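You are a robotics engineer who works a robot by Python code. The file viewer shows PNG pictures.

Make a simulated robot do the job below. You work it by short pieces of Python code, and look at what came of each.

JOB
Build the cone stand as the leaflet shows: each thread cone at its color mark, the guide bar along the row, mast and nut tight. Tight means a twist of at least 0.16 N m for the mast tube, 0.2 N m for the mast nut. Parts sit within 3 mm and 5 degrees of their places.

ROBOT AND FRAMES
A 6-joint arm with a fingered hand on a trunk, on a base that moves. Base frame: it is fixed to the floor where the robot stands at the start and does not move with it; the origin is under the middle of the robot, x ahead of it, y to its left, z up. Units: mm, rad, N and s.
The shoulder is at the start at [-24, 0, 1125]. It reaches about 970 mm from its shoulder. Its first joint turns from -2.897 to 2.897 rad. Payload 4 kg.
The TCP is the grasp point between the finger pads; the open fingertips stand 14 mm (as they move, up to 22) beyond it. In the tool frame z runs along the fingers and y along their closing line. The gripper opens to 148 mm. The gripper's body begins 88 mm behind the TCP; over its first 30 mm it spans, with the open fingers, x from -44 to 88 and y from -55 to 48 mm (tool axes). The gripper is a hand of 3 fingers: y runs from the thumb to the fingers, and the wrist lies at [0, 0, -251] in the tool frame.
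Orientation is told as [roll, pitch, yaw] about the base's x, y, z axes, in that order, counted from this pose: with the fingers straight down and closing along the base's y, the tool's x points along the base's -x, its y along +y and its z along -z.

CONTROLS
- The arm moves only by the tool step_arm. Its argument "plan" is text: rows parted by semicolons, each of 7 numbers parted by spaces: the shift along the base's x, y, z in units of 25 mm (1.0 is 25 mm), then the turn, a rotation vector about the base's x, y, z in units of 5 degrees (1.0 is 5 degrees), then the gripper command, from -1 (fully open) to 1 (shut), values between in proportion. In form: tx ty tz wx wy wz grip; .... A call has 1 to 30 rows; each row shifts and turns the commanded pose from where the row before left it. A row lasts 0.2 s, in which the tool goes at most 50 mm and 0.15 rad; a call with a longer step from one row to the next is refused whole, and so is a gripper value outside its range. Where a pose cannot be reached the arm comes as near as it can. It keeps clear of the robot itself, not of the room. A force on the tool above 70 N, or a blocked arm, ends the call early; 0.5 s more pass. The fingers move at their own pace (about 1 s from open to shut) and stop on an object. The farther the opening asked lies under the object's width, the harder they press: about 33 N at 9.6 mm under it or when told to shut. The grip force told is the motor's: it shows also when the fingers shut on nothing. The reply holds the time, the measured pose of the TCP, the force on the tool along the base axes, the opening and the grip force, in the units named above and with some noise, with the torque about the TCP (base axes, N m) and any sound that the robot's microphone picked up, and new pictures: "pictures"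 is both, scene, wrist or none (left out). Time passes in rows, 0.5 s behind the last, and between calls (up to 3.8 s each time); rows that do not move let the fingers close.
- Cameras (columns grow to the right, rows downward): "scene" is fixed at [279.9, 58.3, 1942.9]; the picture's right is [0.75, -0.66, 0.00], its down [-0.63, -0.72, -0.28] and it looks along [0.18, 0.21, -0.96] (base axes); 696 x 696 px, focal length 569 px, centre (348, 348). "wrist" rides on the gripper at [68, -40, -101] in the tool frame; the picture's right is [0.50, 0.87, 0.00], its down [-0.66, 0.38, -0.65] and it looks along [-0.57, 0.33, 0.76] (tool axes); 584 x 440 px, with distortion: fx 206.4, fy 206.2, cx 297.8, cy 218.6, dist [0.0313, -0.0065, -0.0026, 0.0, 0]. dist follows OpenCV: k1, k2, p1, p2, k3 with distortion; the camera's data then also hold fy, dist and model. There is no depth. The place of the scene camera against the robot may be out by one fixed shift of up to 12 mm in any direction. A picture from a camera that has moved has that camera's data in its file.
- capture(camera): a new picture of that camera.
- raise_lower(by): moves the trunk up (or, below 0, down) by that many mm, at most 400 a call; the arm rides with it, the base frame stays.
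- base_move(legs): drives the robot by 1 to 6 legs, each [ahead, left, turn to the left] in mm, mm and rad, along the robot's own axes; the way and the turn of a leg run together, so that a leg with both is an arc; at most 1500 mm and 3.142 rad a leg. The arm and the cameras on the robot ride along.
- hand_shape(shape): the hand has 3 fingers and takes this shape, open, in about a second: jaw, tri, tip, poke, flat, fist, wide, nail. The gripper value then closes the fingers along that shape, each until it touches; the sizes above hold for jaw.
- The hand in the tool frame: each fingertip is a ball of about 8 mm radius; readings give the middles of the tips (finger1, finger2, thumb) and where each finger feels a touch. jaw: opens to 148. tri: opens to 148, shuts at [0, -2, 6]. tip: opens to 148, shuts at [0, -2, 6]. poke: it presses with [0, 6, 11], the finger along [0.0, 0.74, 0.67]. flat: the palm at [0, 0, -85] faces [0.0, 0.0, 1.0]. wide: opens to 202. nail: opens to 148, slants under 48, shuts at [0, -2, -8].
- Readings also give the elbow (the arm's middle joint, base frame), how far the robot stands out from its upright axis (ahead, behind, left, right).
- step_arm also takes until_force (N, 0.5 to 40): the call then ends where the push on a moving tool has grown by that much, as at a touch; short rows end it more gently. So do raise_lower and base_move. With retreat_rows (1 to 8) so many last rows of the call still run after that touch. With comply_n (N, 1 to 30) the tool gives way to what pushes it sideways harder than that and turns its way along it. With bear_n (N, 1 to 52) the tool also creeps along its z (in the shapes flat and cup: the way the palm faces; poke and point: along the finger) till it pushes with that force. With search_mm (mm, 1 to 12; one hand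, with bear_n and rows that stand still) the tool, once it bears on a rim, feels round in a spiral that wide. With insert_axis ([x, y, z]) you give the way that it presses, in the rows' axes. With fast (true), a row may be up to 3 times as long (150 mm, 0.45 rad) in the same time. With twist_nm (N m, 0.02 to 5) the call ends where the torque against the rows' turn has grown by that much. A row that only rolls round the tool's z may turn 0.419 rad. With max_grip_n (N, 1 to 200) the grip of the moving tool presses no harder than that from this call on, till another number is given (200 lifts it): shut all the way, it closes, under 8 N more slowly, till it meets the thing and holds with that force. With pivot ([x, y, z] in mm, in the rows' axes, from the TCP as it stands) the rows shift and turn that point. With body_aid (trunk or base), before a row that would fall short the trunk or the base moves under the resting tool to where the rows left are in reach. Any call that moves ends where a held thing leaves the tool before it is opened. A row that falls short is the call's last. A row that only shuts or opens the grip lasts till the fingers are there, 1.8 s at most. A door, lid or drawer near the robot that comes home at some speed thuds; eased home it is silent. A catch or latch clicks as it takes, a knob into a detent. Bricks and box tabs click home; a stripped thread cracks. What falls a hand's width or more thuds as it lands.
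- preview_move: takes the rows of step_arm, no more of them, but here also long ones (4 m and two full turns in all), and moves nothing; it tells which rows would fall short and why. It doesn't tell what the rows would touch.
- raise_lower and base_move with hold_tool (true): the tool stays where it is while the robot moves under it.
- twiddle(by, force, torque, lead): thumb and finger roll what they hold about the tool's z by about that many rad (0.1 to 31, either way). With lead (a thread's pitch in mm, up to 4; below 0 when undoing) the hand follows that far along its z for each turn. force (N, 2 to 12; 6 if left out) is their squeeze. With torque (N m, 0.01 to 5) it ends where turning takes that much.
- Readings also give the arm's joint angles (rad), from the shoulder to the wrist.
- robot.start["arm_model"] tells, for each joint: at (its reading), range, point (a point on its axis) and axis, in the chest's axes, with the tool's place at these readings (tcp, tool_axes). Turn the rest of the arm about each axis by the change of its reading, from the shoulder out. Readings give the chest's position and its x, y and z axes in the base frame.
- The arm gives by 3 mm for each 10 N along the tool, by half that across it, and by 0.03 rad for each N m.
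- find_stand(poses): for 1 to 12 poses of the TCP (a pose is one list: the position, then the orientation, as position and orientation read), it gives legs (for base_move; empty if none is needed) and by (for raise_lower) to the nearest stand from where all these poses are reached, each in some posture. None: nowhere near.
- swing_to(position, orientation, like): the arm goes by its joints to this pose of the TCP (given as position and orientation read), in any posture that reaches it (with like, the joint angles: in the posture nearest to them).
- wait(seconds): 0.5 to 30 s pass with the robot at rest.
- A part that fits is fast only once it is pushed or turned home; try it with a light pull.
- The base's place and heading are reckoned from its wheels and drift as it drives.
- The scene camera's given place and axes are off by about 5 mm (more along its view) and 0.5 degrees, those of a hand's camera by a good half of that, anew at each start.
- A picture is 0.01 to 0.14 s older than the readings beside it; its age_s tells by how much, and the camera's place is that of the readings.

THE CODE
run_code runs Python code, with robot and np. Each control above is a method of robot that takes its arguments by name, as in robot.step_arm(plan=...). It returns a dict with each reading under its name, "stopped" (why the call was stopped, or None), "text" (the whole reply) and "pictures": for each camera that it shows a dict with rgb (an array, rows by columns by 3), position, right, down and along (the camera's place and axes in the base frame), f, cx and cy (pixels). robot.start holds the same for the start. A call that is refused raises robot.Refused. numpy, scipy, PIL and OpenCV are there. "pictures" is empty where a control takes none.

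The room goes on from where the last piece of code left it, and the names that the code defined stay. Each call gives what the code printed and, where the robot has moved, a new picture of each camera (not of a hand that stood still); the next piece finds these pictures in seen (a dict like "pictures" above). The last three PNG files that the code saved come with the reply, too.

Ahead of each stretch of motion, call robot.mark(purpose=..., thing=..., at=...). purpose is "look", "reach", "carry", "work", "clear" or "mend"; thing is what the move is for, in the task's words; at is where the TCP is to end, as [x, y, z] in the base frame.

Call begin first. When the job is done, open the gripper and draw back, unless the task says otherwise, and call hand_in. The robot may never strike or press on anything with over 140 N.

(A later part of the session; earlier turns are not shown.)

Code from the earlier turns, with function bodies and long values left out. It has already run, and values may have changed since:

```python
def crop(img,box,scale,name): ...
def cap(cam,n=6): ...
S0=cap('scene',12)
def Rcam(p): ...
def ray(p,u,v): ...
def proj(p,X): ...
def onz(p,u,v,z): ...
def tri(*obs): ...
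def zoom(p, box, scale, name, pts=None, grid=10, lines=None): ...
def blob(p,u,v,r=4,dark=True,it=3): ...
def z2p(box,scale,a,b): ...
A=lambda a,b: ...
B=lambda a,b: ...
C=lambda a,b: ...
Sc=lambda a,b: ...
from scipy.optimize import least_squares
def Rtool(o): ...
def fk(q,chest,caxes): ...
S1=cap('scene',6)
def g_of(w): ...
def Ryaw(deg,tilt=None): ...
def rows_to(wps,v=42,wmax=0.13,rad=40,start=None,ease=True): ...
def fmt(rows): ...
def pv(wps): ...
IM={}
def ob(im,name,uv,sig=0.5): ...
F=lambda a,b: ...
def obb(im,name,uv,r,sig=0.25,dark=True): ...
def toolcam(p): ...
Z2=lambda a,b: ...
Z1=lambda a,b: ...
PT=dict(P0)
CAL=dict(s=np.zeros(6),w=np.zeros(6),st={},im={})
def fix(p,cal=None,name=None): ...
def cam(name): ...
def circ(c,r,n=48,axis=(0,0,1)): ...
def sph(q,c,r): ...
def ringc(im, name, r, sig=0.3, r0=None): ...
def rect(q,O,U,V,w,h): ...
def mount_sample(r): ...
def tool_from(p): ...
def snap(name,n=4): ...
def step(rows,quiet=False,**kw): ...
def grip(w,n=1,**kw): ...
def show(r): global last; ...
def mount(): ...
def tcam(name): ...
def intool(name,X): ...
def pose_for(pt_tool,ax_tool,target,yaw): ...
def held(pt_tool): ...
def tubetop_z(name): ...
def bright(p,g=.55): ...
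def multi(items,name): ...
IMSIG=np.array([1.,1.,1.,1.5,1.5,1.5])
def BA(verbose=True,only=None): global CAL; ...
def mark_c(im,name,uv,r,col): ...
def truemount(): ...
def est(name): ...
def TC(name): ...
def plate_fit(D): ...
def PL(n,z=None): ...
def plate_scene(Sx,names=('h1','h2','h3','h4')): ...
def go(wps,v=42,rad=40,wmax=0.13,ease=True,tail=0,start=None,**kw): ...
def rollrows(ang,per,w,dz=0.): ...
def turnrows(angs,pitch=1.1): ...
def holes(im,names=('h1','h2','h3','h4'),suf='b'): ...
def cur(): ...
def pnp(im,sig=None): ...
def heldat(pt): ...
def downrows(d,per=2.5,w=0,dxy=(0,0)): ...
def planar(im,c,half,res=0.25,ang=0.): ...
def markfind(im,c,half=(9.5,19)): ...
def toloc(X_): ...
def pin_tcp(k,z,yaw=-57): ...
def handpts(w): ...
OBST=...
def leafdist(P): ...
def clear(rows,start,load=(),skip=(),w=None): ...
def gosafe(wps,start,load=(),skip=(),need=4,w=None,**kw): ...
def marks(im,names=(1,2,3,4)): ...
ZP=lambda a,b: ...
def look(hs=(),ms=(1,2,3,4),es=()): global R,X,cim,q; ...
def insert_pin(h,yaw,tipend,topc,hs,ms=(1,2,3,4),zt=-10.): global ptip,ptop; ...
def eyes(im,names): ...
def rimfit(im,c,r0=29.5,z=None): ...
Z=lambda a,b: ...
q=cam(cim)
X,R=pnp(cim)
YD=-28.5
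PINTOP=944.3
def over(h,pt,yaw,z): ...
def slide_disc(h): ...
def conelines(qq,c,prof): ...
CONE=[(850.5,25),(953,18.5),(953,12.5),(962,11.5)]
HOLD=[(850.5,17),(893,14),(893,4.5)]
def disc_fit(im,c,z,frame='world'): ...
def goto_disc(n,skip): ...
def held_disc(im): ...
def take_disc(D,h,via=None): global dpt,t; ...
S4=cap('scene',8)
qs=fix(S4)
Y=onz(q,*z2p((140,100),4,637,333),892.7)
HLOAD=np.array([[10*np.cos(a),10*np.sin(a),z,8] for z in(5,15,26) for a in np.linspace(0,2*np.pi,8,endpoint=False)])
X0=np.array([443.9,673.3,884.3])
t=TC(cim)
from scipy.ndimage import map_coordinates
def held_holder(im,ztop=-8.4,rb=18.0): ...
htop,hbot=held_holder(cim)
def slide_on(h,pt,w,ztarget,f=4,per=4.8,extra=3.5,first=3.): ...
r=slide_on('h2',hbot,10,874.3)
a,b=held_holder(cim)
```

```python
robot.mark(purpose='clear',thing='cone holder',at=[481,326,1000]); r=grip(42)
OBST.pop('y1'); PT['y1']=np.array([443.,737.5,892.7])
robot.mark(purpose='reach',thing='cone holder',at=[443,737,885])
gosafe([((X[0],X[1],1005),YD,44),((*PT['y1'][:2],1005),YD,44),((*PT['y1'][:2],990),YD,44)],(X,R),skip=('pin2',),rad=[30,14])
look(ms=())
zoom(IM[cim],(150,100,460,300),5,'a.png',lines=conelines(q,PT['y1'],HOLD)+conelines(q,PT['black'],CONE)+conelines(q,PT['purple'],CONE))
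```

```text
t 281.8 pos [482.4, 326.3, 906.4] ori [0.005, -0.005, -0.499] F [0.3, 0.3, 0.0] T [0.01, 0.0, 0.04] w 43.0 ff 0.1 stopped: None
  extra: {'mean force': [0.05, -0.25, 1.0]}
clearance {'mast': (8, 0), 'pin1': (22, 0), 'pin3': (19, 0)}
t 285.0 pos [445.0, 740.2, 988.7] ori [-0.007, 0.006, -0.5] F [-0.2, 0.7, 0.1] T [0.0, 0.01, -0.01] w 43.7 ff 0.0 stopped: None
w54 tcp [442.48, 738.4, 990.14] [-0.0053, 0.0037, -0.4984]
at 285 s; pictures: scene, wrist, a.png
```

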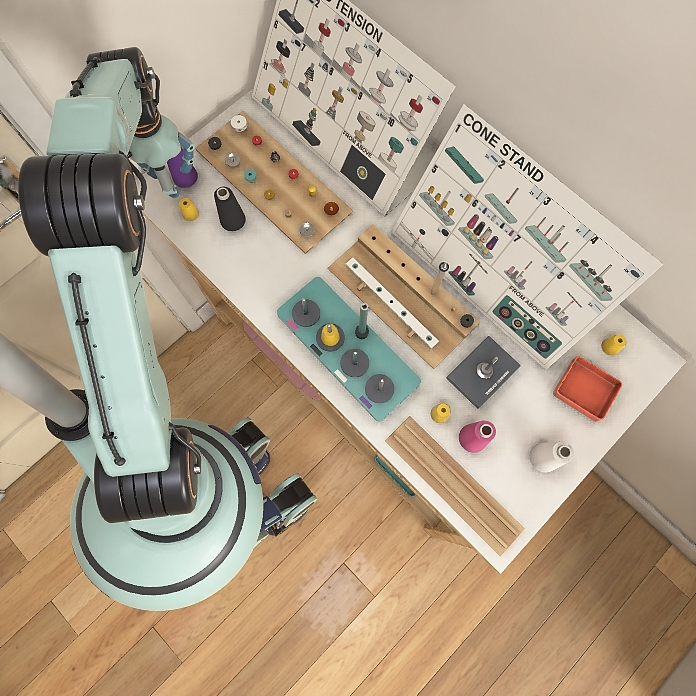

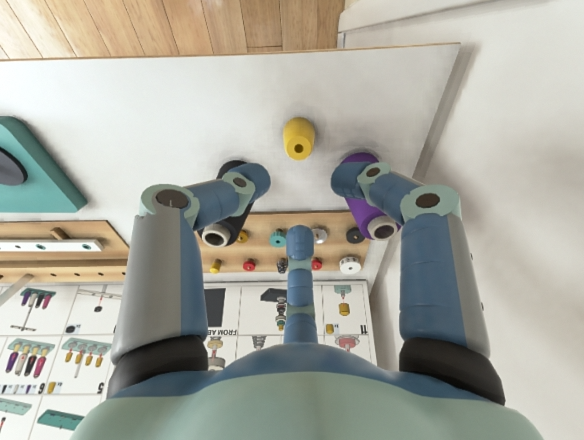

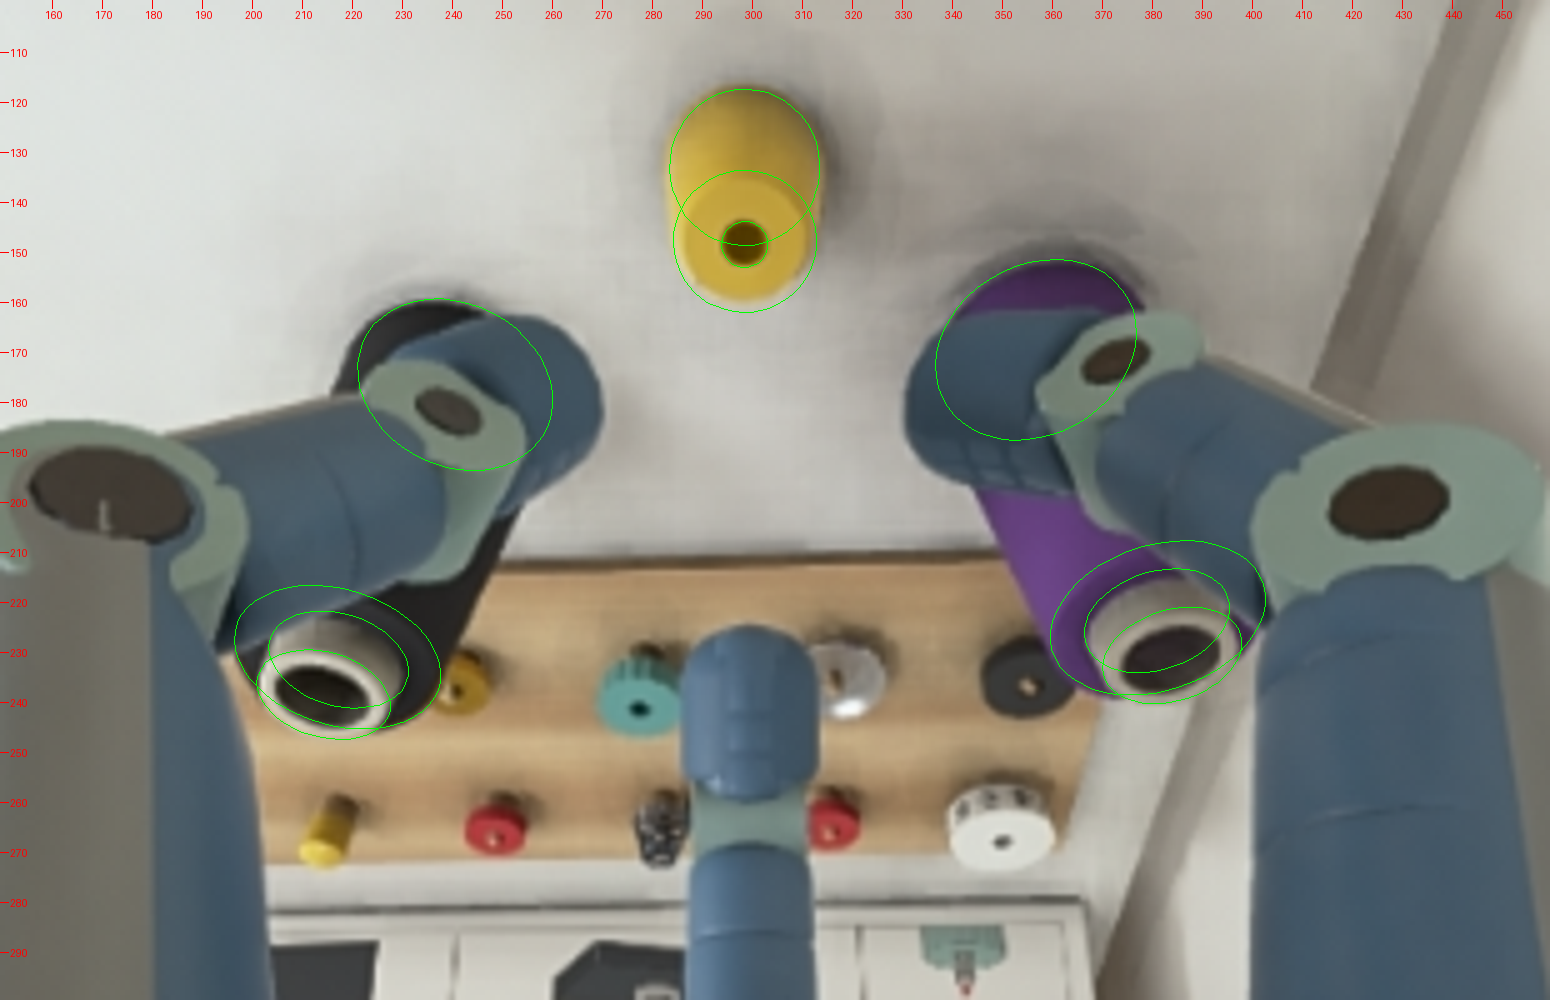

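```python
Z=lambda a,b:z2p((150,100),5,a,b)
print([onz(q,*Z(*a),850.4) for a in((1445,5),(1312,385),(1515,5),(1375,400),(1100,990))])
print(onz(q,*Z(744,243),892.7),onz(q,*Z(321,696),961.9),onz(q,*Z(1171,658),961.9))
def take_holder(Y,yaw,h,via,zup=1025,skip=()):
    global htop,hbot,t
    X0=np.array([Y[0],Y[1],884.4]); gosafe([(X0,yaw,44)],(X,R),v=30,skip=skip)
    r=grip(10,max_grip_n=10); print(r['fingertips'])
    if not(r.get('touch') and all(a is not None for a in r['touch']) and 20<r['grip_width']<30): raise RuntimeError('grasp')
    carry_holder(X0,Ryaw(yaw),h,via,zup,skip)
def carry_holder(X0,R_,h,via,zup,skip=()):
    global htop,hbot,t
    robot.mark(purpose='carry',thing='cone holder',at=[float(v) for v in np.round(PL(h,908))]); o=[-.3,1.8,0]
    gosafe([((X0[0],X0[1],zup),R_,10)]+via+[(over(h,o,YD,1005),YD,10),(over(h,o,YD,985),YD,10)],(X0,R_),load=HLOAD,w=28,v=38,rad=[30]+[30]*len(via)+[12],skip=skip)
    look(); t=TC(cim); htop,hbot=held_holder(cim); print(heldat(hbot)-PL(h,PINTOP),heldat(htop)-PL(h,PINTOP))
    zoom(IM[cim],(240,120,360,260),7,'a.png',lines=[proj(t,circ(htop,4.4)),proj(t,circ(htop,12)),proj(t,circ(hbot,18)),proj(q,circ(PL(h,874.3),4))])
take_holder(onz(q,*Z(744,243),892.7),YD,'h1',[(PL('h1',1020)+[-12,150,0],YD,10)])
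```

```text
[array([408.3, 879.2, 850.4]), array([494. , 885.7, 850.4]), array([408.2, 893.2, 850.4]), array([498.2, 903.6, 850.4]), array([797.9, 906. , 850.4])]
[442.8 737.3 892.7] [500.3 662.7 961.9] [487.  812.5 961.9]
clearance {'purple': (23, 5)}
t 286.6 pos [443.2, 737.0, 883.1] ori [-0.001, 0.002, -0.498] F [-0.3, 0.3, -0.6] T [-0.01, 0.01, 0.01] w 43.7 ff 0.1 stopped: None
t 287.7 pos [443.2, 737.1, 883.4] ori [0.001, 0.003, -0.501] F [0.6, 0.0, 0.5] T [0.03, 0.0, 0.01] w 25.1 ff 9.9 stopped: None
  extra: {'mean force': [0.16, -0.09, 0.57], 'touch': [[14.4, 7.1, 6.4], [-12.8, 7.1, 4.8], [-0.2, -13.7, 5.7]]}
[[18.1, 9.1, 5.9], [-18.6, 9.8, 5.7], [-0.4, -19.9, 5.7]]
clearance {'purple': (25, 0), 'pin1': (7, 14)}
t 291.1 pos [481.1, 396.1, 982.6] ori [0.001, 0.004, -0.498] F [0.0, 0.6, 0.1] T [-0.03, 0.0, -0.01] w 25.4 ff 10.3 stopped: None
  extra: {'touch': [[12.9, 6.9, 5.7], [-13.7, 7.0, 6.4], [0.6, -14.9, 6.4]]}
w55 tcp [478.23, 395.02, 983.33] [0.0012, 0.0032, -0.4976]
  m1 [-0.47, -0.71]  m2 [-0.42, -0.34]  m3 [-0.46, -0.44]  m4 [-0.31, 0.08]
w55 corr [ 0.3  0.6  0.6 -0.  -0.2 -0.4] res 0.9 tcp [478.52, 395.63, 983.95] [0.0013, 0.003, -0.498]
holder top [-0.3  0.8 -8.4] bottom [-0.1  1.2 33.9] 32 rms 0.07
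[-0.3 -1.3  5.8] [-0.3 -1.8 48.1]
at 291 s; pictures: scene, wrist, a.png
```

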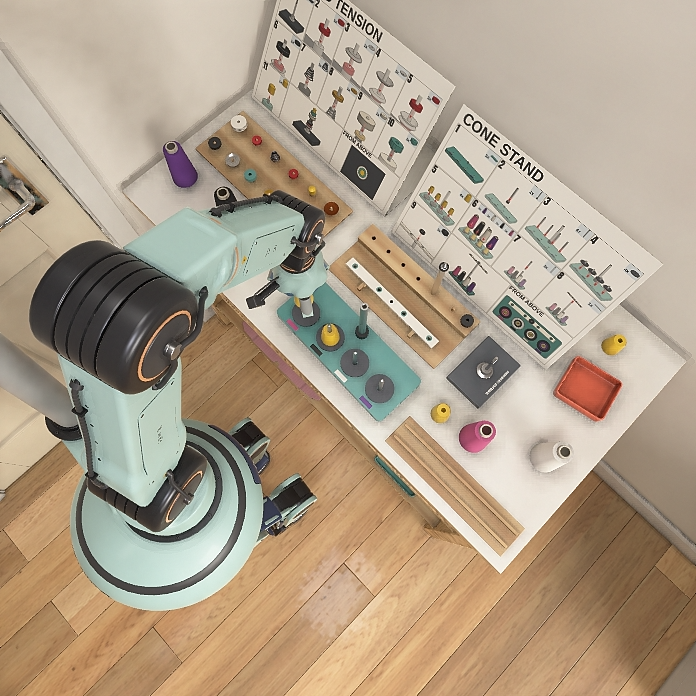

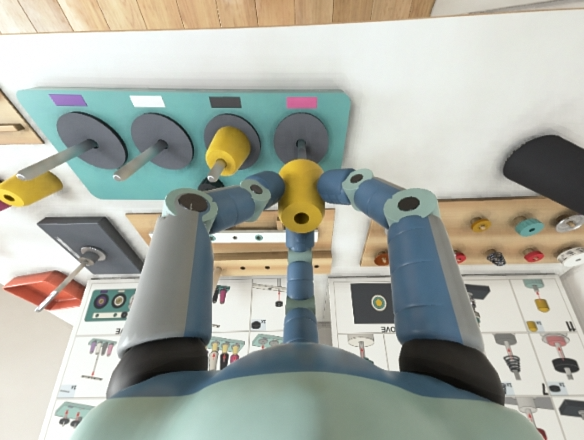

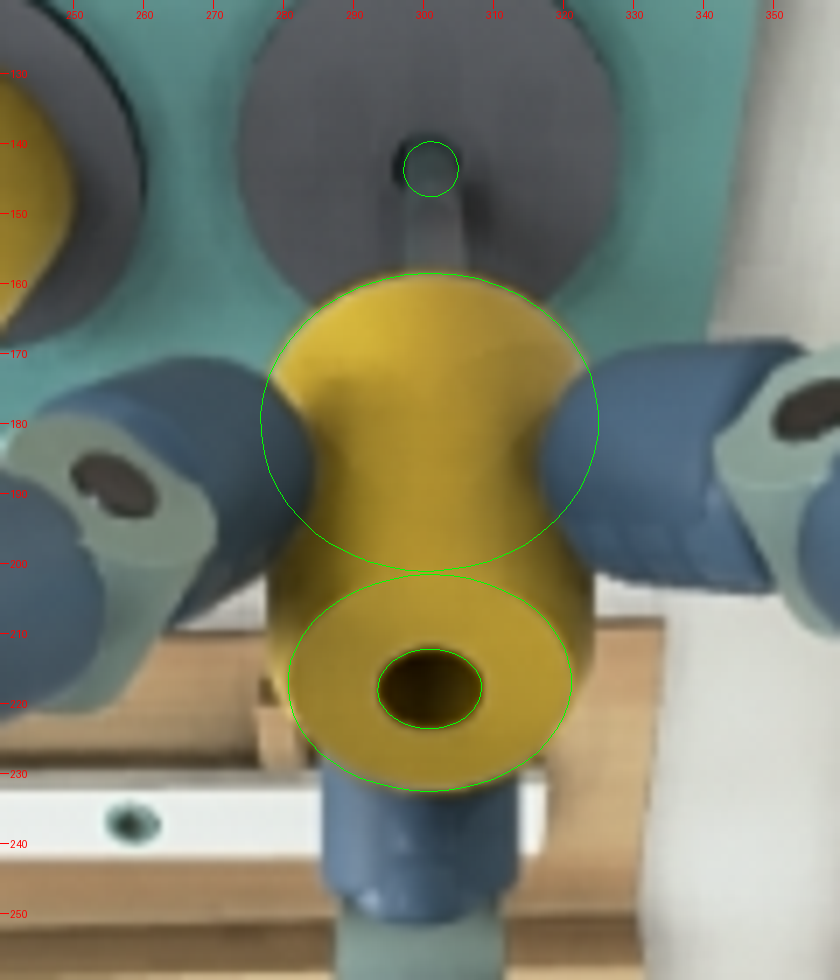

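```python
r=slide_on('h1',hbot,10,874.3); look(); e=heldat(hbot)-PL('h1',874.3); print('bottom',e); assert abs(e[2])<1.8
zoom(IM[cim],(240,120,360,300),5,'b.png',lines=[proj(t,circ(htop,4.4)),proj(t,circ(hbot,18))])
robot.mark(purpose='clear',thing='cone holder',at=[479,397,1000]); r=grip(42)
OBST.pop('y3'); robot.mark(purpose='reach',thing='cone holder',at=[543,79,885])
gosafe([((X[0],X[1],1058),YD,44),((515,220,1058),-38,44),((*PT['y3'][:2],1010),-45,44),((*PT['y3'][:2],988),-45,44)],(X,R),skip=('pin1',),rad=[40,40,11])
look(ms=(4,))
zoom(IM[cim],(150,100,460,300),5,'a.png',lines=conelines(q,PT['y3'],HOLD)+conelines(q,PT['pink'],CONE))
```

```text
t 295.4 pos [479.9, 397.6, 908.3] ori [0.0, 0.004, -0.499] F [-0.2, -0.5, 1.5] T [-0.02, -0.01, -0.01] w 25.2 ff 9.8 stopped: stopped in row 18: the force on the tool changed by as much as was asked; the commanded pose now lies on the row's line, as far along as the tool got
  extra: {'touch': [[14.5, 7.4, 6.1], [-14.0, 6.7, 5.8], [-0.3, -15.2, 6.4]], 'stopped in row 18': "the force on the tool changed by as much as was asked; the commanded pose now lies on the row's line, as far along as the tool got"}
[[17.9, 9.5, 4.1], [-18.6, 9.8, 5.7], [-0.4, -19.9, 5.7]]
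w56 tcp [478.75, 395.85, 909.24] [0.0004, 0.0026, -0.4997]
  m1 [0.19, -0.96]  m2 [0.41, -1.3]  m3 [0.1, -2.11]
w56 corr [ 0.1  0.8 -1.1  0.7  0.1  0.7] res 1.0 tcp [478.84, 396.75, 908.16] [0.001, 0.003, -0.499]
bottom [-0.  -0.1 -0. ]
t 296.4 pos [479.8, 397.6, 907.8] ori [0.0, 0.004, -0.499] F [0.4, -0.1, 0.1] T [0.01, 0.04, 0.01] w 42.8 ff 0.1 stopped: None
  extra: {'mean force': [0.24, 0.14, 1.03]}
clearance {'mast': (25, 6), 'pin2': (19, 0)}
t 299.7 pos [544.8, 78.7, 988.0] ori [0.003, -0.004, -0.783] F [1.3, 0.3, 0.8] T [0.01, 0.01, 0.0] w 44.5 ff 0.0 stopped: None
w57 tcp [542.56, 79.42, 987.8] [0.0033, -0.0025, -0.7828]
at 300 s; pictures: scene, wrist, b.png, a.png
```

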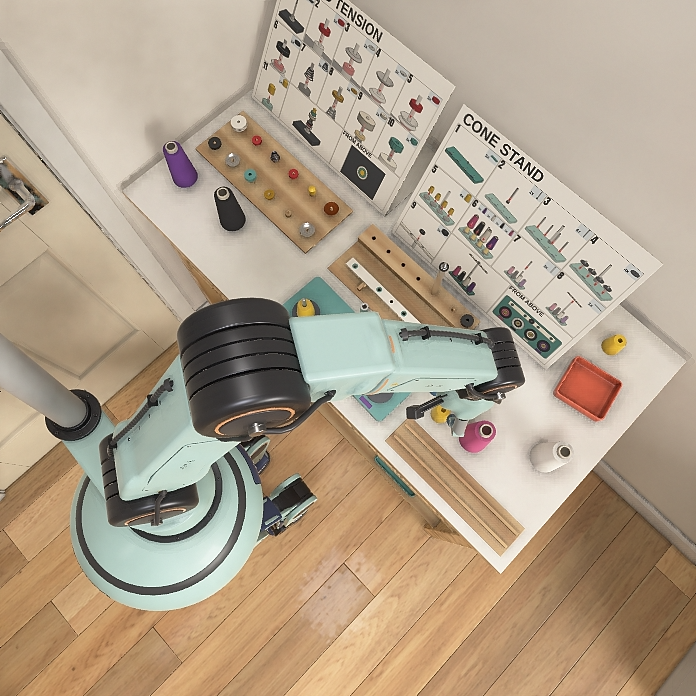

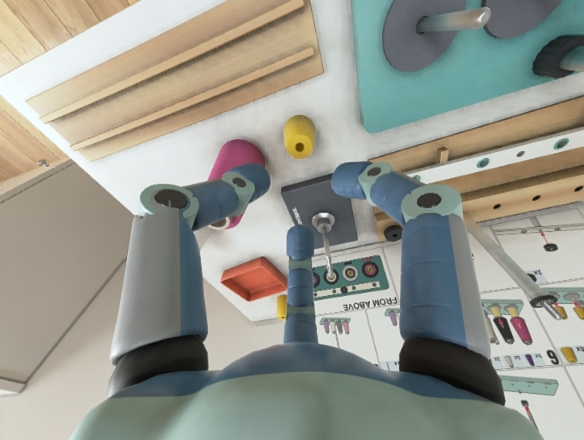

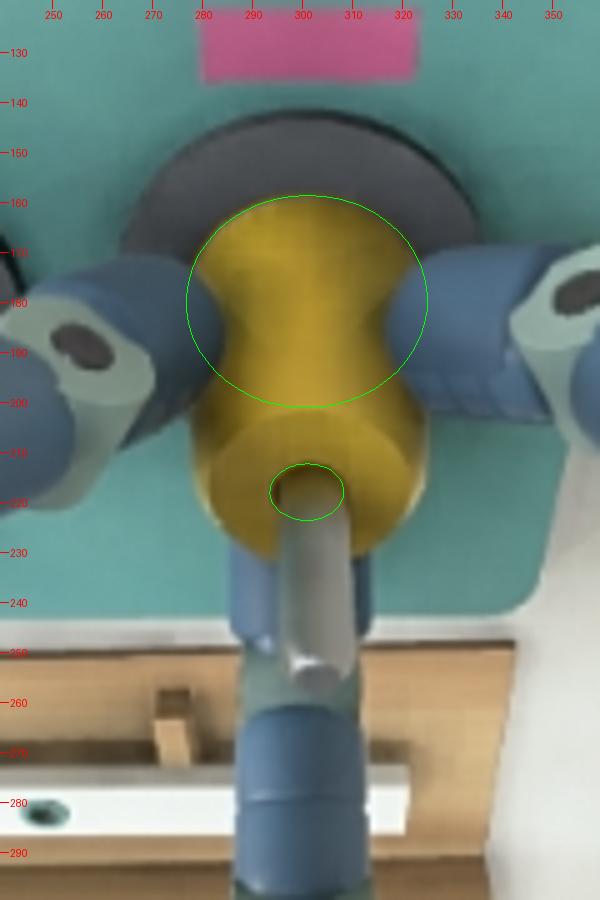

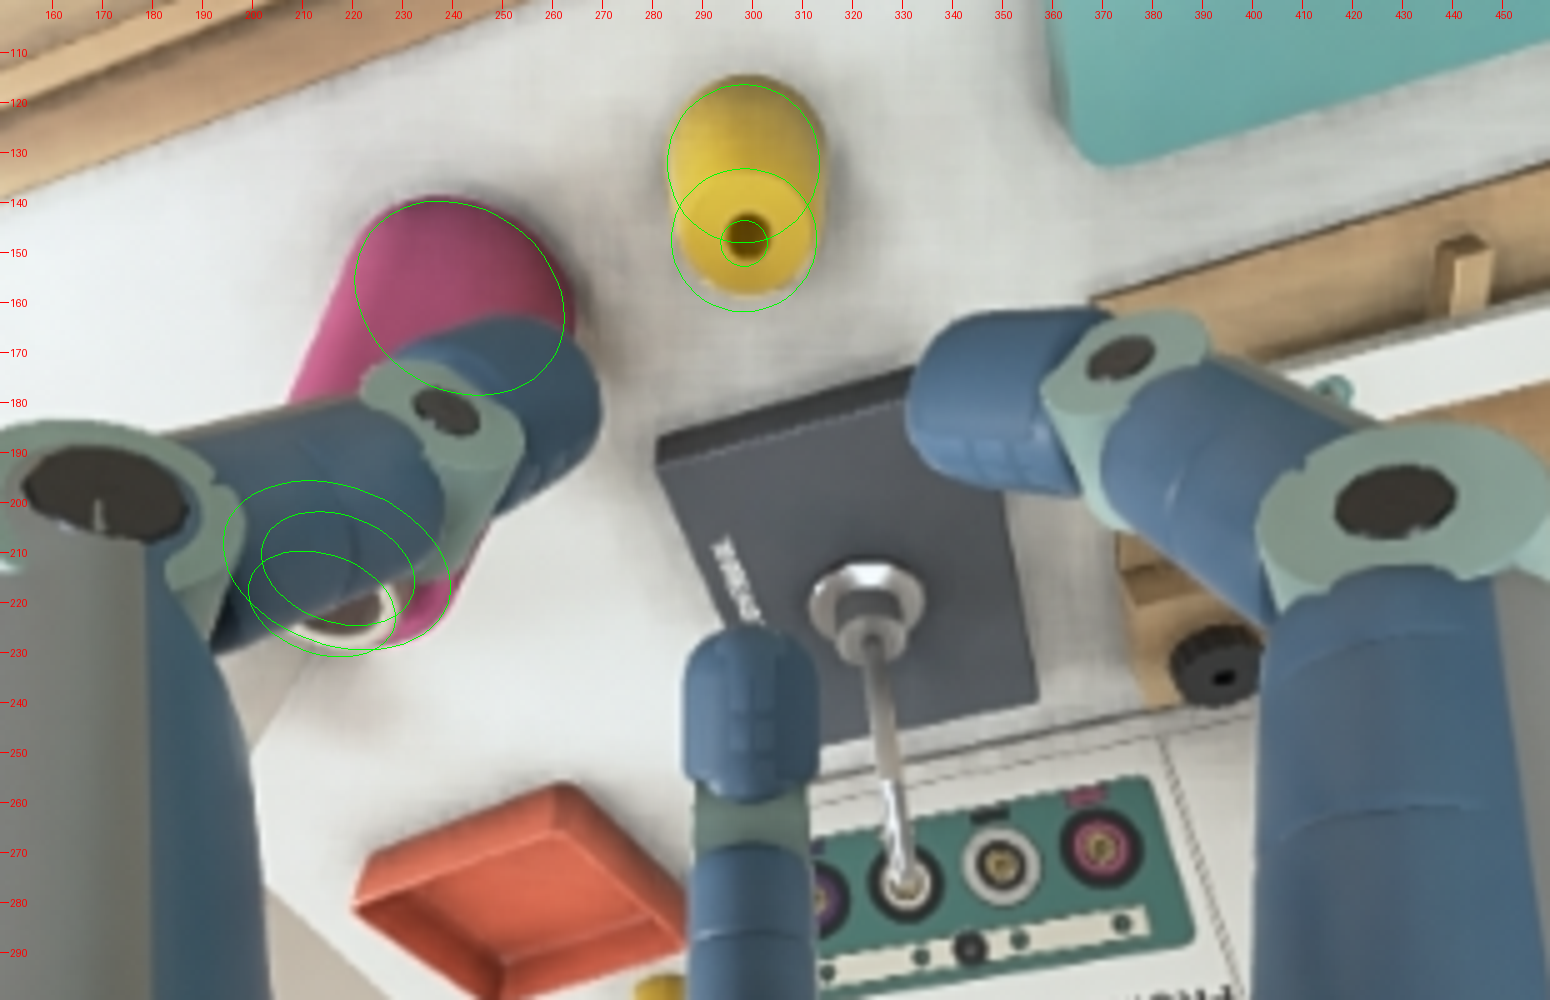

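```python
ob(cim,'y3',Z(747,236),.4); ob(cim,'nut',Z(1224,677),.5); X,R=pnp(cim); q=cam(cim)
take_holder(onz(q,*Z(747,236),892.7),-45,'h3',[],zup=1010)
```

```text
w57 corr [ 0.8 -0.7  0.4 -0.3 -0.4 -0. ] res 0.4 tcp [543.41, 78.72, 988.26] [0.0034, -0.003, -0.7828]
clearance {'pink': (16, 5)}
t 301.4 pos [542.5, 81.2, 883.4] ori [0.003, -0.002, -0.783] F [0.0, -0.3, -0.3] T [0.01, -0.03, 0.01] w 44.5 ff 0.1 stopped: None
t 302.6 pos [542.8, 81.0, 883.4] ori [0.003, -0.002, -0.783] F [0.2, -0.3, 0.3] T [0.02, 0.01, -0.01] w 25.1 ff 9.8 stopped: None
  extra: {'mean force': [-0.06, -0.13, 0.72], 'touch': [[14.0, 7.1, 6.2], [-12.8, 6.7, 5.8], [1.3, -14.2, 6.0]]}
[[19.3, 10.5, 6.5], [-17.2, 10.2, 7.2], [-0.1, -19.8, 5.8]]
clearance {'mast': (18, 10), 'pink': (18, 0), 'pin4': (28, 7), 'pin3': (7, 10)}
t 305.3 pos [482.1, 257.9, 983.0] ori [0.001, 0.002, -0.495] F [0.5, 0.8, 0.0] T [0.0, -0.02, 0.02] w 25.5 ff 9.5 stopped: None
  extra: {'touch': [[14.9, 6.9, 5.5], [-11.6, 7.2, 6.1], [0.5, -14.0, 6.2]]}
w58 tcp [480.81, 256.68, 984.94] [-0.0007, 0.0035, -0.4961]
  m1 [0.01, 0.61]  m2 [0.01, 0.52]  m3 [-0.31, 0.16]  m4 [-0.13, 0.49]
w58 corr [ 0.1 -0.3 -0.1 -0.5 -0.1  0.3] res 0.8 tcp [480.95, 256.36, 984.81] [-0.0011, 0.0032, -0.4958]
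holder top [ 0.4  0.9 -8.4] bottom [ 0.1  0.9 33.9] 32 rms 0.07
[-1.9 -0.8  6.6] [-1.9 -0.7 48.9]
at 305 s; pictures: scene, wrist, a.png
```

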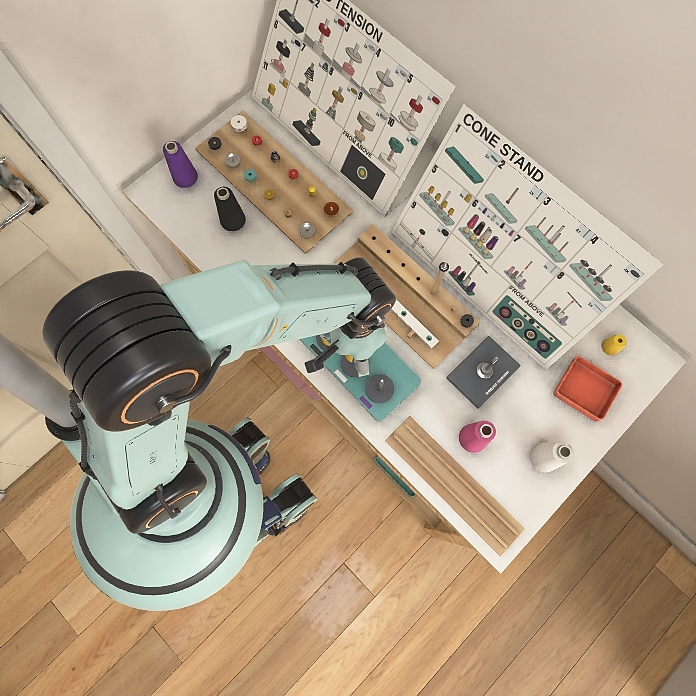

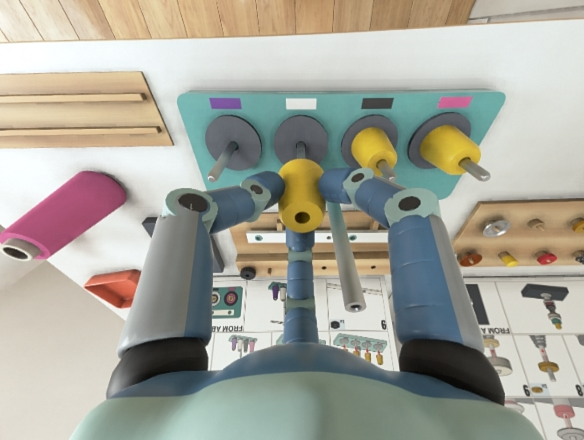

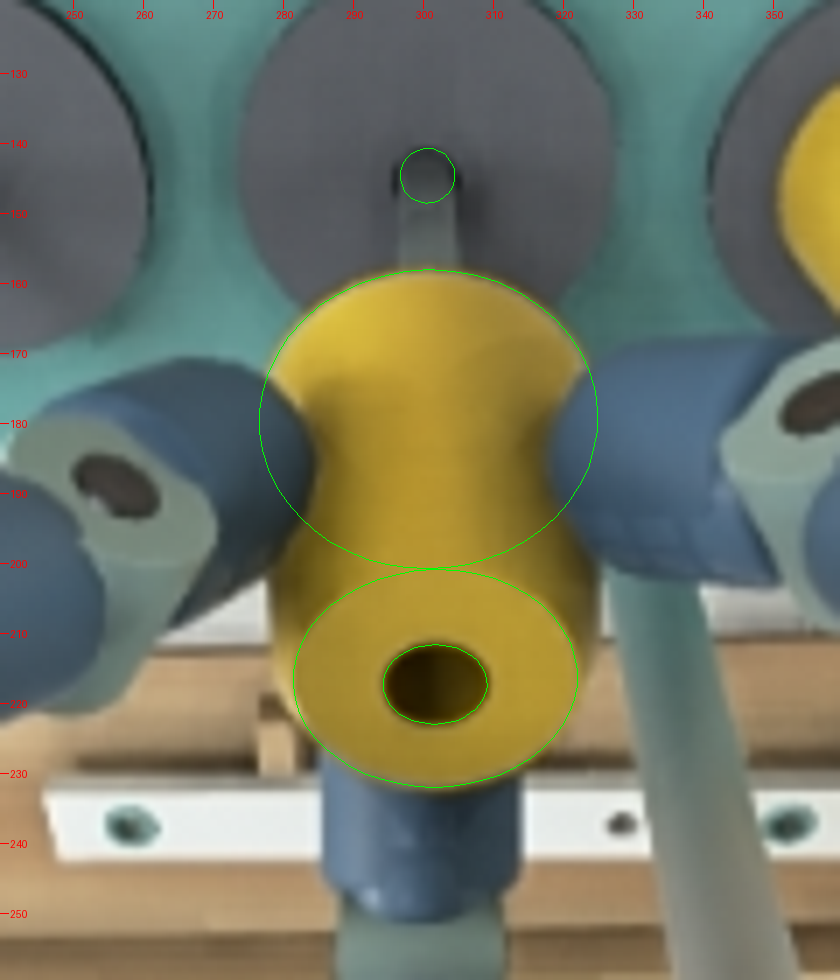

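```python
r=slide_on('h3',hbot,10,874.3); look(); e=heldat(hbot)-PL('h3',874.3); print('bottom',e); assert abs(e[2])<1.8
zoom(IM[cim],(240,120,360,300),5,'b.png',lines=[proj(t,circ(htop,4.4)),proj(t,circ(hbot,18))])
robot.mark(purpose='clear',thing='cone holder',at=[483,258,1060]); r=grip(42)
qs=fix(S0); qs2=dict(qs); qs2['position']=qs['position']-[144.5,279.5,0]
multi([(S0,(270,560,370,660),6,None),(S1,(240,450,340,550),6,None),(S1,(540,290,696,440),4,None)],'a.png')
print('table front',[onz(cam('w35'),*F(*a),850.4) for a in((0,118),(700,100),(1400,50))])
print('y4',onz(qs,619.8,340.3,892.7),'wall',onz(qs,690,364,850.4),onz(qs,686,361,850.4))
```

```text
t 309.8 pos [484.3, 260.2, 907.2] ori [0.001, 0.002, -0.495] F [0.6, -0.2, 0.5] T [0.0, -0.01, -0.03] w 25.6 ff 9.6 stopped: stopped in row 19: the force on the tool changed by as much as was asked; the commanded pose now lies on the row's line, as far along as the tool got
  extra: {'touch': [[13.8, 6.8, 6.2], [-13.2, 6.8, 5.0], [0.4, -15.2, 6.1]], 'stopped in row 19': "the force on the tool changed by as much as was asked; the commanded pose now lies on the row's line, as far along as the tool got"}
[[18.8, 10.5, 5.0], [-16.7, 9.2, 6.3], [-0.1, -19.8, 5.8]]
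w59 tcp [483.85, 257.11, 908.59] [-0.0006, -0.0002, -0.4962]
  m1 [1.21, -0.25]  m2 [1.29, -0.66]  m3 [1.18, -0.93]  m4 [1.19, -0.97]
w59 corr [-1.   0.9 -0.4 -0.4  0.3  0. ] res 0.5 tcp [482.79, 257.97, 908.14] [-0.0011, -0.0001, -0.4962]
bottom [ 0.1  0.8 -0.1]
t 310.9 pos [484.2, 260.3, 907.0] ori [0.001, 0.002, -0.495] F [0.5, -1.0, -0.1] T [-0.01, 0.01, 0.01] w 42.6 ff 0.2 stopped: None
  extra: {'mean force': [0.33, -0.19, 0.73]}
table front [array([416.5, -39.4, 850.4]), array([405.5, 171.7, 850.4]), array([392.6, 372.3, 850.4])]
y4 [890.8 -48.1 892.7] wall [ 982.7 -176.4  850.4] [ 981.5 -167.2  850.4]
at 311 s; pictures: scene, wrist, b.png, a.png
```

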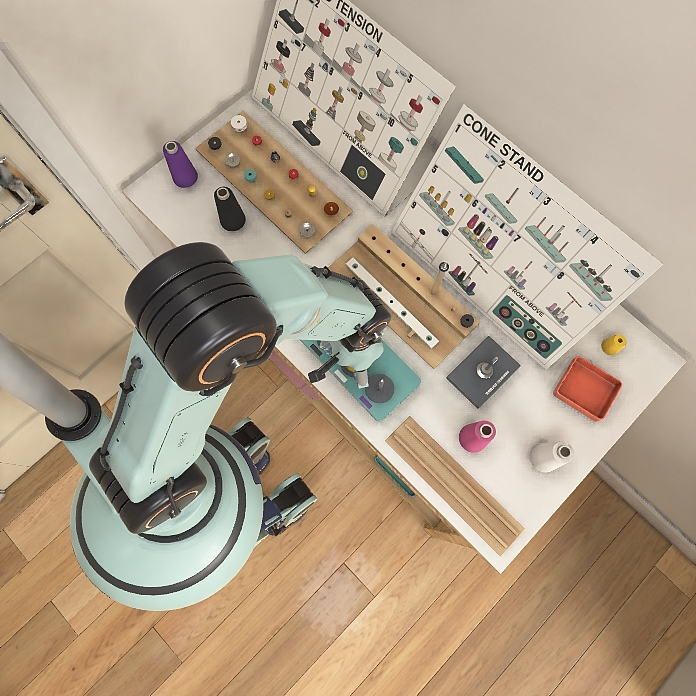

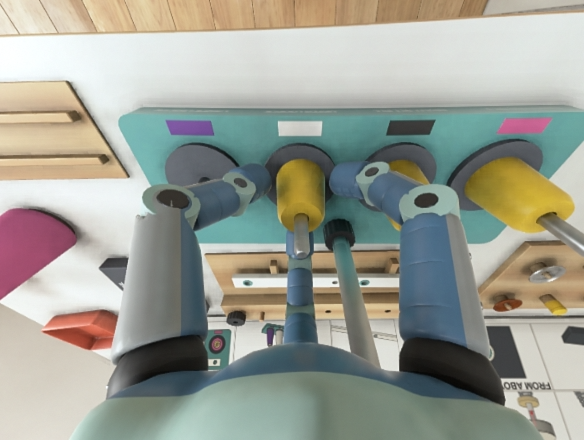

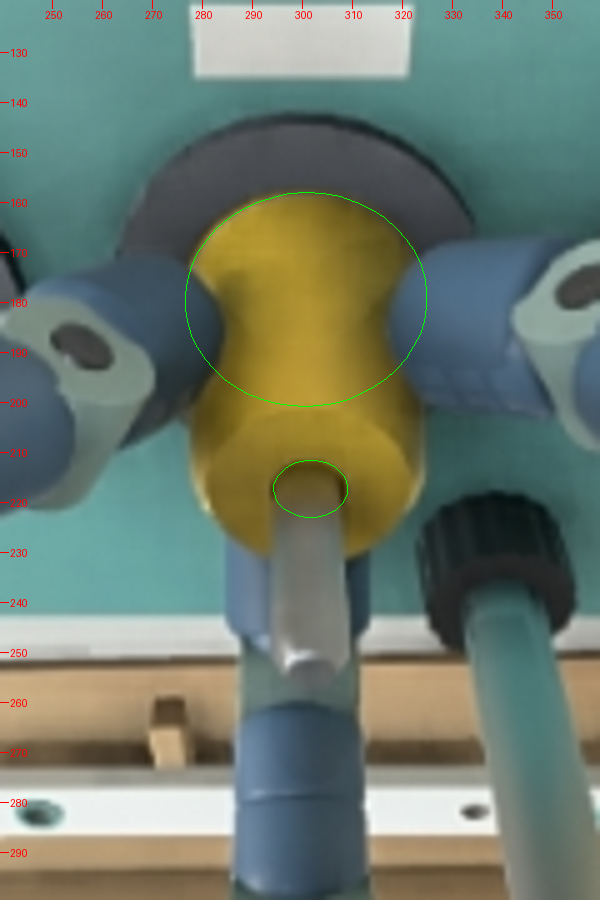

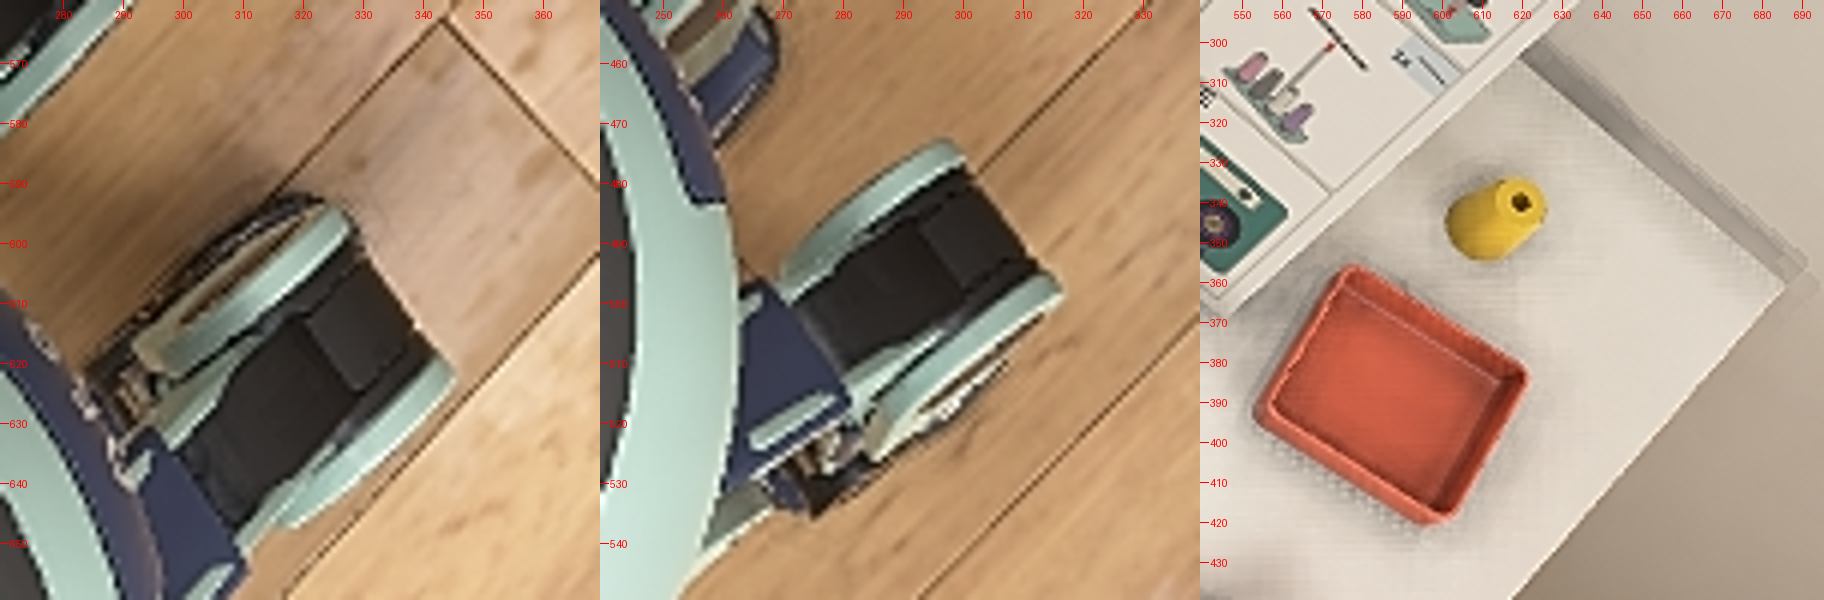

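```python
print(CONE,HOLD); print({k:np.round(v,1).tolist() for k,v in PT.items()}); print(CAL['st'],IMSIG)
ps=cap('scene',6); zoom(ps,(0,0,696,696),1.5,'s.png',grid=50)
```

```text
[(850.5, 25), (953, 18.5), (953, 12.5), (962, 11.5)] [(850.5, 17), (893, 14), (893, 4.5)]
{'h1': [471.7, 398.8, 870.3], 'h2': [475.7, 328.9, 870.3], 'h3': [479.6, 259.0, 870.3], 'h4': [483.6, 189.1, 870.3], 'e1': [618.9, 409.8, 870.9], 'e2': [621.2, 339.9, 870.9], 'e3': [623.5, 269.9, 870.7], 'e4': [625.9, 200.1, 871.0], 'bc': [622.3, 304.8, 870.7], 'd1': [464.9, 75.6, 866.2], 'd2': [468.7, 3.9, 866.2], 'd3': [473.1, -67.8, 866.6], 'd4': [475.0, -138.7, 866.5], 'tubetop': [701.4, 211.3, 1020.1], 'nut': [703.6, 175.6, 883.3], 'rodcollar': [688.3, 260.8, 1000.5], 'p1b': [688.5, 430.3, 873.2], 'p2b': [690.8, 388.5, 873.2], 'p3b': [693.4, 346.9, 873.2], 'p4b': [695.9, 305.1, 873.2], 'rodb': [698.9, 263.6, 873.2], 'p2t': [690.8, 388.2, 943.1], 'p4t': [695.8, 305.1, 943.1], 'p1t': [688.5, 430.3, 943.1], 'stud': [529.9, 296.6, 884.0], 'tr1': [578.3, 449.7, 853.2], 'tr2': [594.7, 151.5, 853.2], 'dtr1': [429.3, 110.2, 852.5], 'dtr2': [496.8, 113.8, 851.3], 'dtr3': [445.4, -177.8, 852.0], 'white': [631.1, -109.6, 961.2], 'pink': [556.3, 3.6, 961.6], 'y3': [542.7, 78.7, 892.7], 'black': [500.3, 663.3, 961.9], 'y2': [443.6, 674.5, 892.7], 'p3t': [693.6, 346.8, 943.1], 'purple': [486.8, 812.5, 962.3], 'rodtop': [698.6, 263.4, 1007.4], 'y1': [443.0, 737.5, 892.7], 'y4': [890.8, -48.0, 892.7], 'leafR': [758.4, 4.2, 855.3], 'leafT': [906.8, 13.6, 1115.7], 'leafTL': [882.1, 433.4, 1114.7], 'h1b': [479.4, 398.1, 870.3], 'h2b': [481.3, 328.0, 870.3], 'h3b': [483.0, 258.0, 870.3], 'h4b': [484.8, 188.0, 870.3], 'tt2': [534.4, 294.4, 1020.0], 'rk': [682.5, 155.6, 869.4], 'rk2': [666.2, 455.8, 868.4], 'm1': [443.1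, 397.1, 870.3], 'm2': [444.8, 327.1, 870.3], 'm3': [446.6, 257.1, 870.3], 'm4': [448.4, 187.2, 870.3], 'r1': [689.8, 431.6, 869.8], 'r2': [692.1, 389.3, 869.8], 'r3': [694.5, 347.1, 869.8]}
{0: array([ 1.1,  7. ,  0.5, -0.3,  0.1,  2.3])} [1.  1.  1.  1.5 1.5 1.5]
at 311 s; pictures: s.png
```

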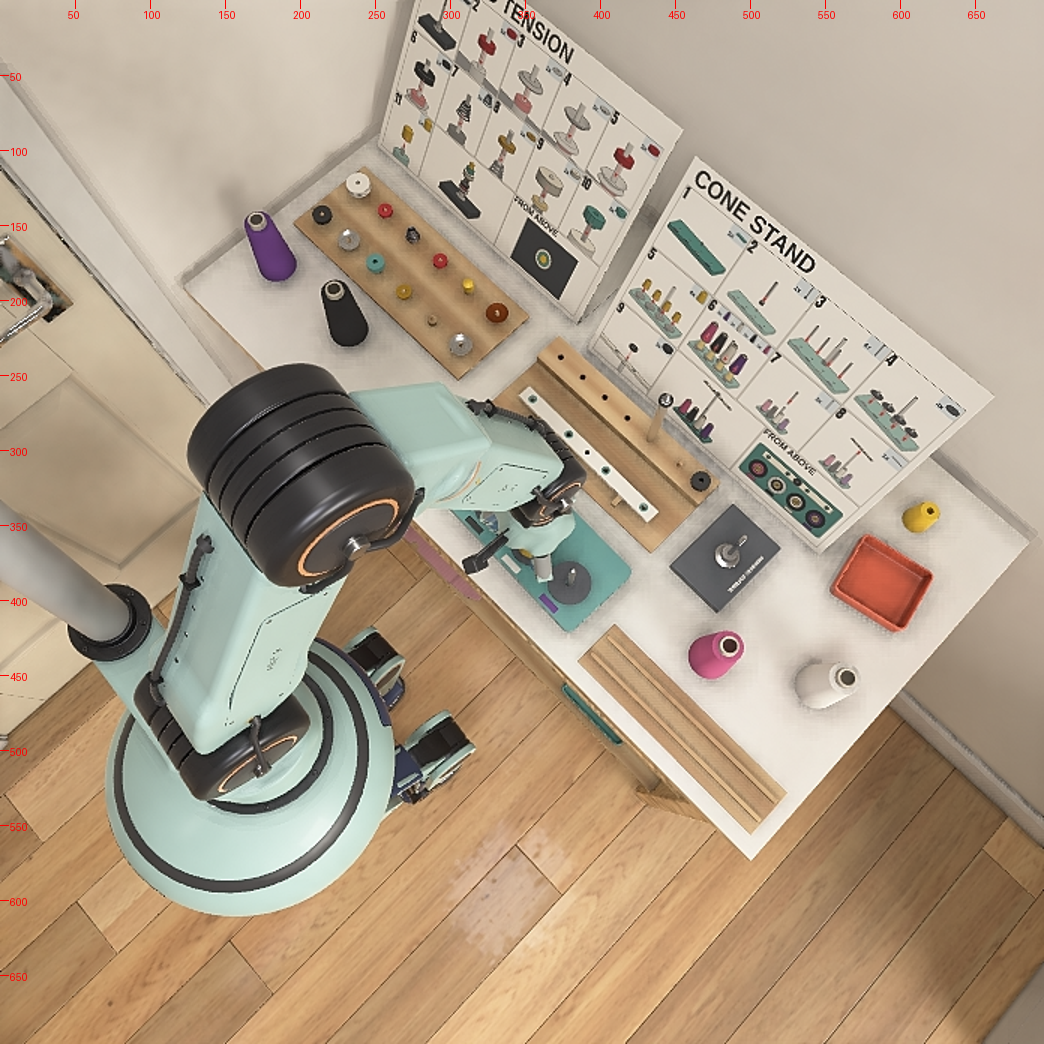

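```python
robot.mark(purpose='clear',thing='cone holder',at=[483,258,1060])
r=gosafe([((X[0],X[1],1060),YD,44)],(X,R),skip=('pin3',),v=40)
look()
print(robot.find_stand(poses=[[890.8,-48.1,884.4,0.17,-0.10,0.05],[890.8,-48.1,960,0.17,-0.10,0.05],[485,188,908,0,0,-0.5],[485,188,1005,0,0,-0.5]]))
```

```text
clearance {'mast': (8, 0), 'pin2': (20, 0), 'pin4': (20, 0)}
t 312.4 pos [483.8, 260.9, 1058.8] ori [0.003, 0.0, -0.495] F [0.2, -0.2, 0.0] T [-0.02, 0.0, 0.03] w 43.4 ff 0.0 stopped: None
w60 tcp [482.61, 258.7, 1060.04] [0.0006, -0.0003, -0.4951]
  m1 [0.38, 0.81]  m2 [0.51, 0.64]  m3 [0.46, 0.22]  m4 [0.83, 0.37]
w60 corr [-0.4 -0.3 -0.5 -0.3  0.3 -0.8] res 0.8 tcp [482.19, 258.28, 1059.51] [0.0002, -0.0002, -0.4959]
{'stopped': None, 'text': 'legs: [[75.0, -225.0, 0.0], [0.0, 0.0, 1.047]]\nby: 0.0', 'legs': [[75.0, -225.0, 0.0], [0.0, 0.0, 1.047]], 'by': 0.0, 'pictures': {}}
at 312 s; pictures: scene, wrist
```

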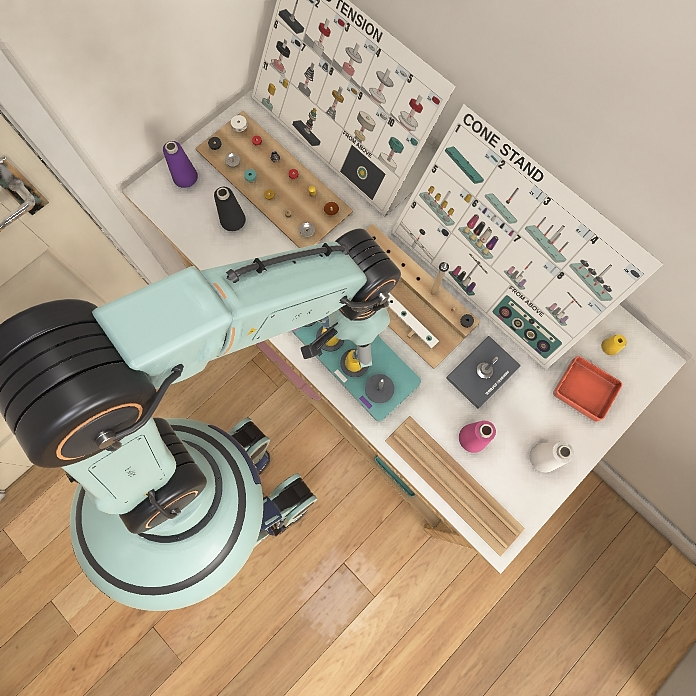

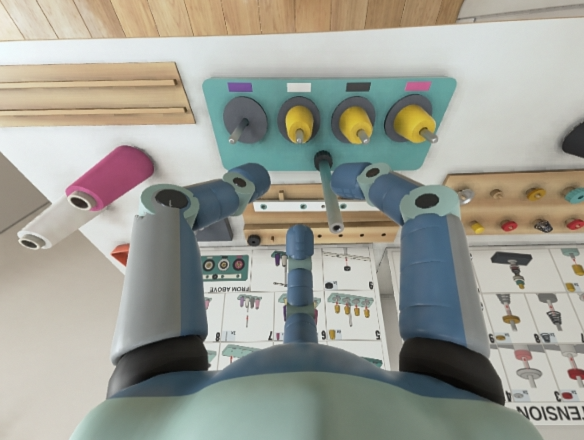

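```python
print({k:v for k,v in last.items() if k not in('pictures','text')})
robot.mark(purpose='reach',thing='cone holder',at=[891,-48,884])
r=robot.base_move(legs=[[75,-222,0]]); show(r); print(r['text'])
STAND=2
```

```text
{'stopped': None, 'clock': 312.4, 'position': [483.8, 260.9, 1058.8], 'orientation': [0.003, 0.0, -0.495], 'force': [0.2, -0.2, 0.0], 'wrist_torque': [-0.02, 0.0, 0.03], 'grip_width': 43.4, 'finger_force': 0.0, 'shape': 'tip', 'fingertips': [[24.5, 14.9, 5.7], [-25.3, 13.7, 6.6], [0.1, -30.0, 6.3]], 'joint angles': [0.065, -0.042, 0.0, 2.152, 0.012, 0.897, -1.145], 'elbow': [192.1, 281.3, 1494.2], "joints allow a turn about the tool's z of": [4.014, -1.745], 'trunk travel left (down, up)': [-275.0, 42.0], 'robot x, y, heading': [144.6, 279.7, 0.002], 'stands out': [409.0, 278.0, 333.0, 260.0], 'chest position': [87.5, 279.7, 1128.6], 'chest axes': [[0.9912, 0.0018, -0.1322], [-0.0018, 1.0, 0.0], [0.1322, 0.0002, 0.9912]]}
t 315.0 pos [563.9, 31.3, 1058.3] ori [0.001, 0.0, -0.494] F [0.0, -0.3, 0.1] T [-0.04, 0.02, 0.01] w 43.4 ff 0.1 stopped: None
clock: 315.0
position: [563.9, 31.3, 1058.3]
orientation: [0.001, 0.0, -0.494]
force: [0.0, -0.3, 0.1]
wrist_torque: [-0.04, 0.02, 0.01]
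grip_width: 43.4
finger_force: 0.1
shape: tip
fingertips: [[24.5, 14.9, 5.7], [-25.3, 13.7, 6.6], [0.1, -30.0, 6.3]]
joint angles: [0.066, -0.04, 0.0, 2.15, 0.012, 0.901, -1.147]
elbow: [268.8, 50.2, 1493.5]
trunk travel left (down, up): [-275.0, 42.0]
robot x, y, heading: [221.6, 50.1, 0.004]
stands out: [410.0, 278.0, 334.0, 260.0]
chest position: [166.8, 52.7, 1130.6]
chest axes: [[0.9912, 0.0043, -0.1321], [-0.0044, 1.0, -0.0005], [0.1321, 0.001, 0.9912]]
at 315 s; pictures: scene, wrist
```

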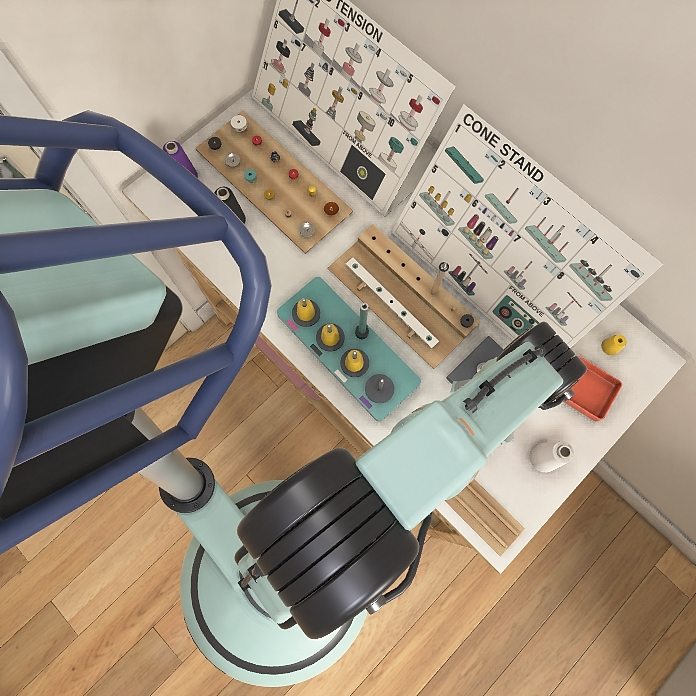

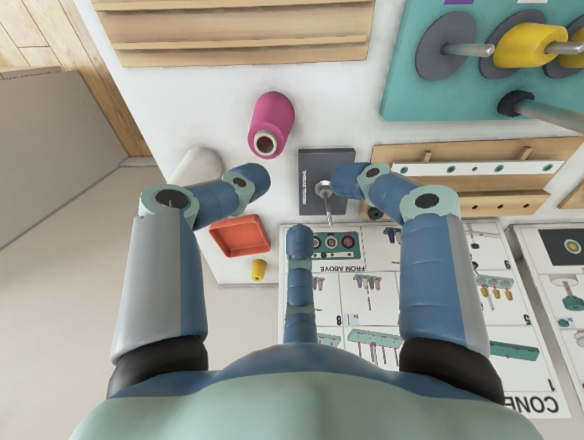

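```python
look(ms=())
pts=[PT[k] for k in('e1','e2','e3','e4','bc','nut','pink','y4','m4','m3')]+[PL('h4',944.3),PL('h3',944.3)]
zoom(IM[cim],(180,0,584,300),3,'a.png',pts=proj(q,np.array(pts)),grid=20)
```

```text
w61 tcp [561.81, 30.37, 1059.46] [-0.0003, 0.0003, -0.4935]
at 315 s; pictures: a.png
```

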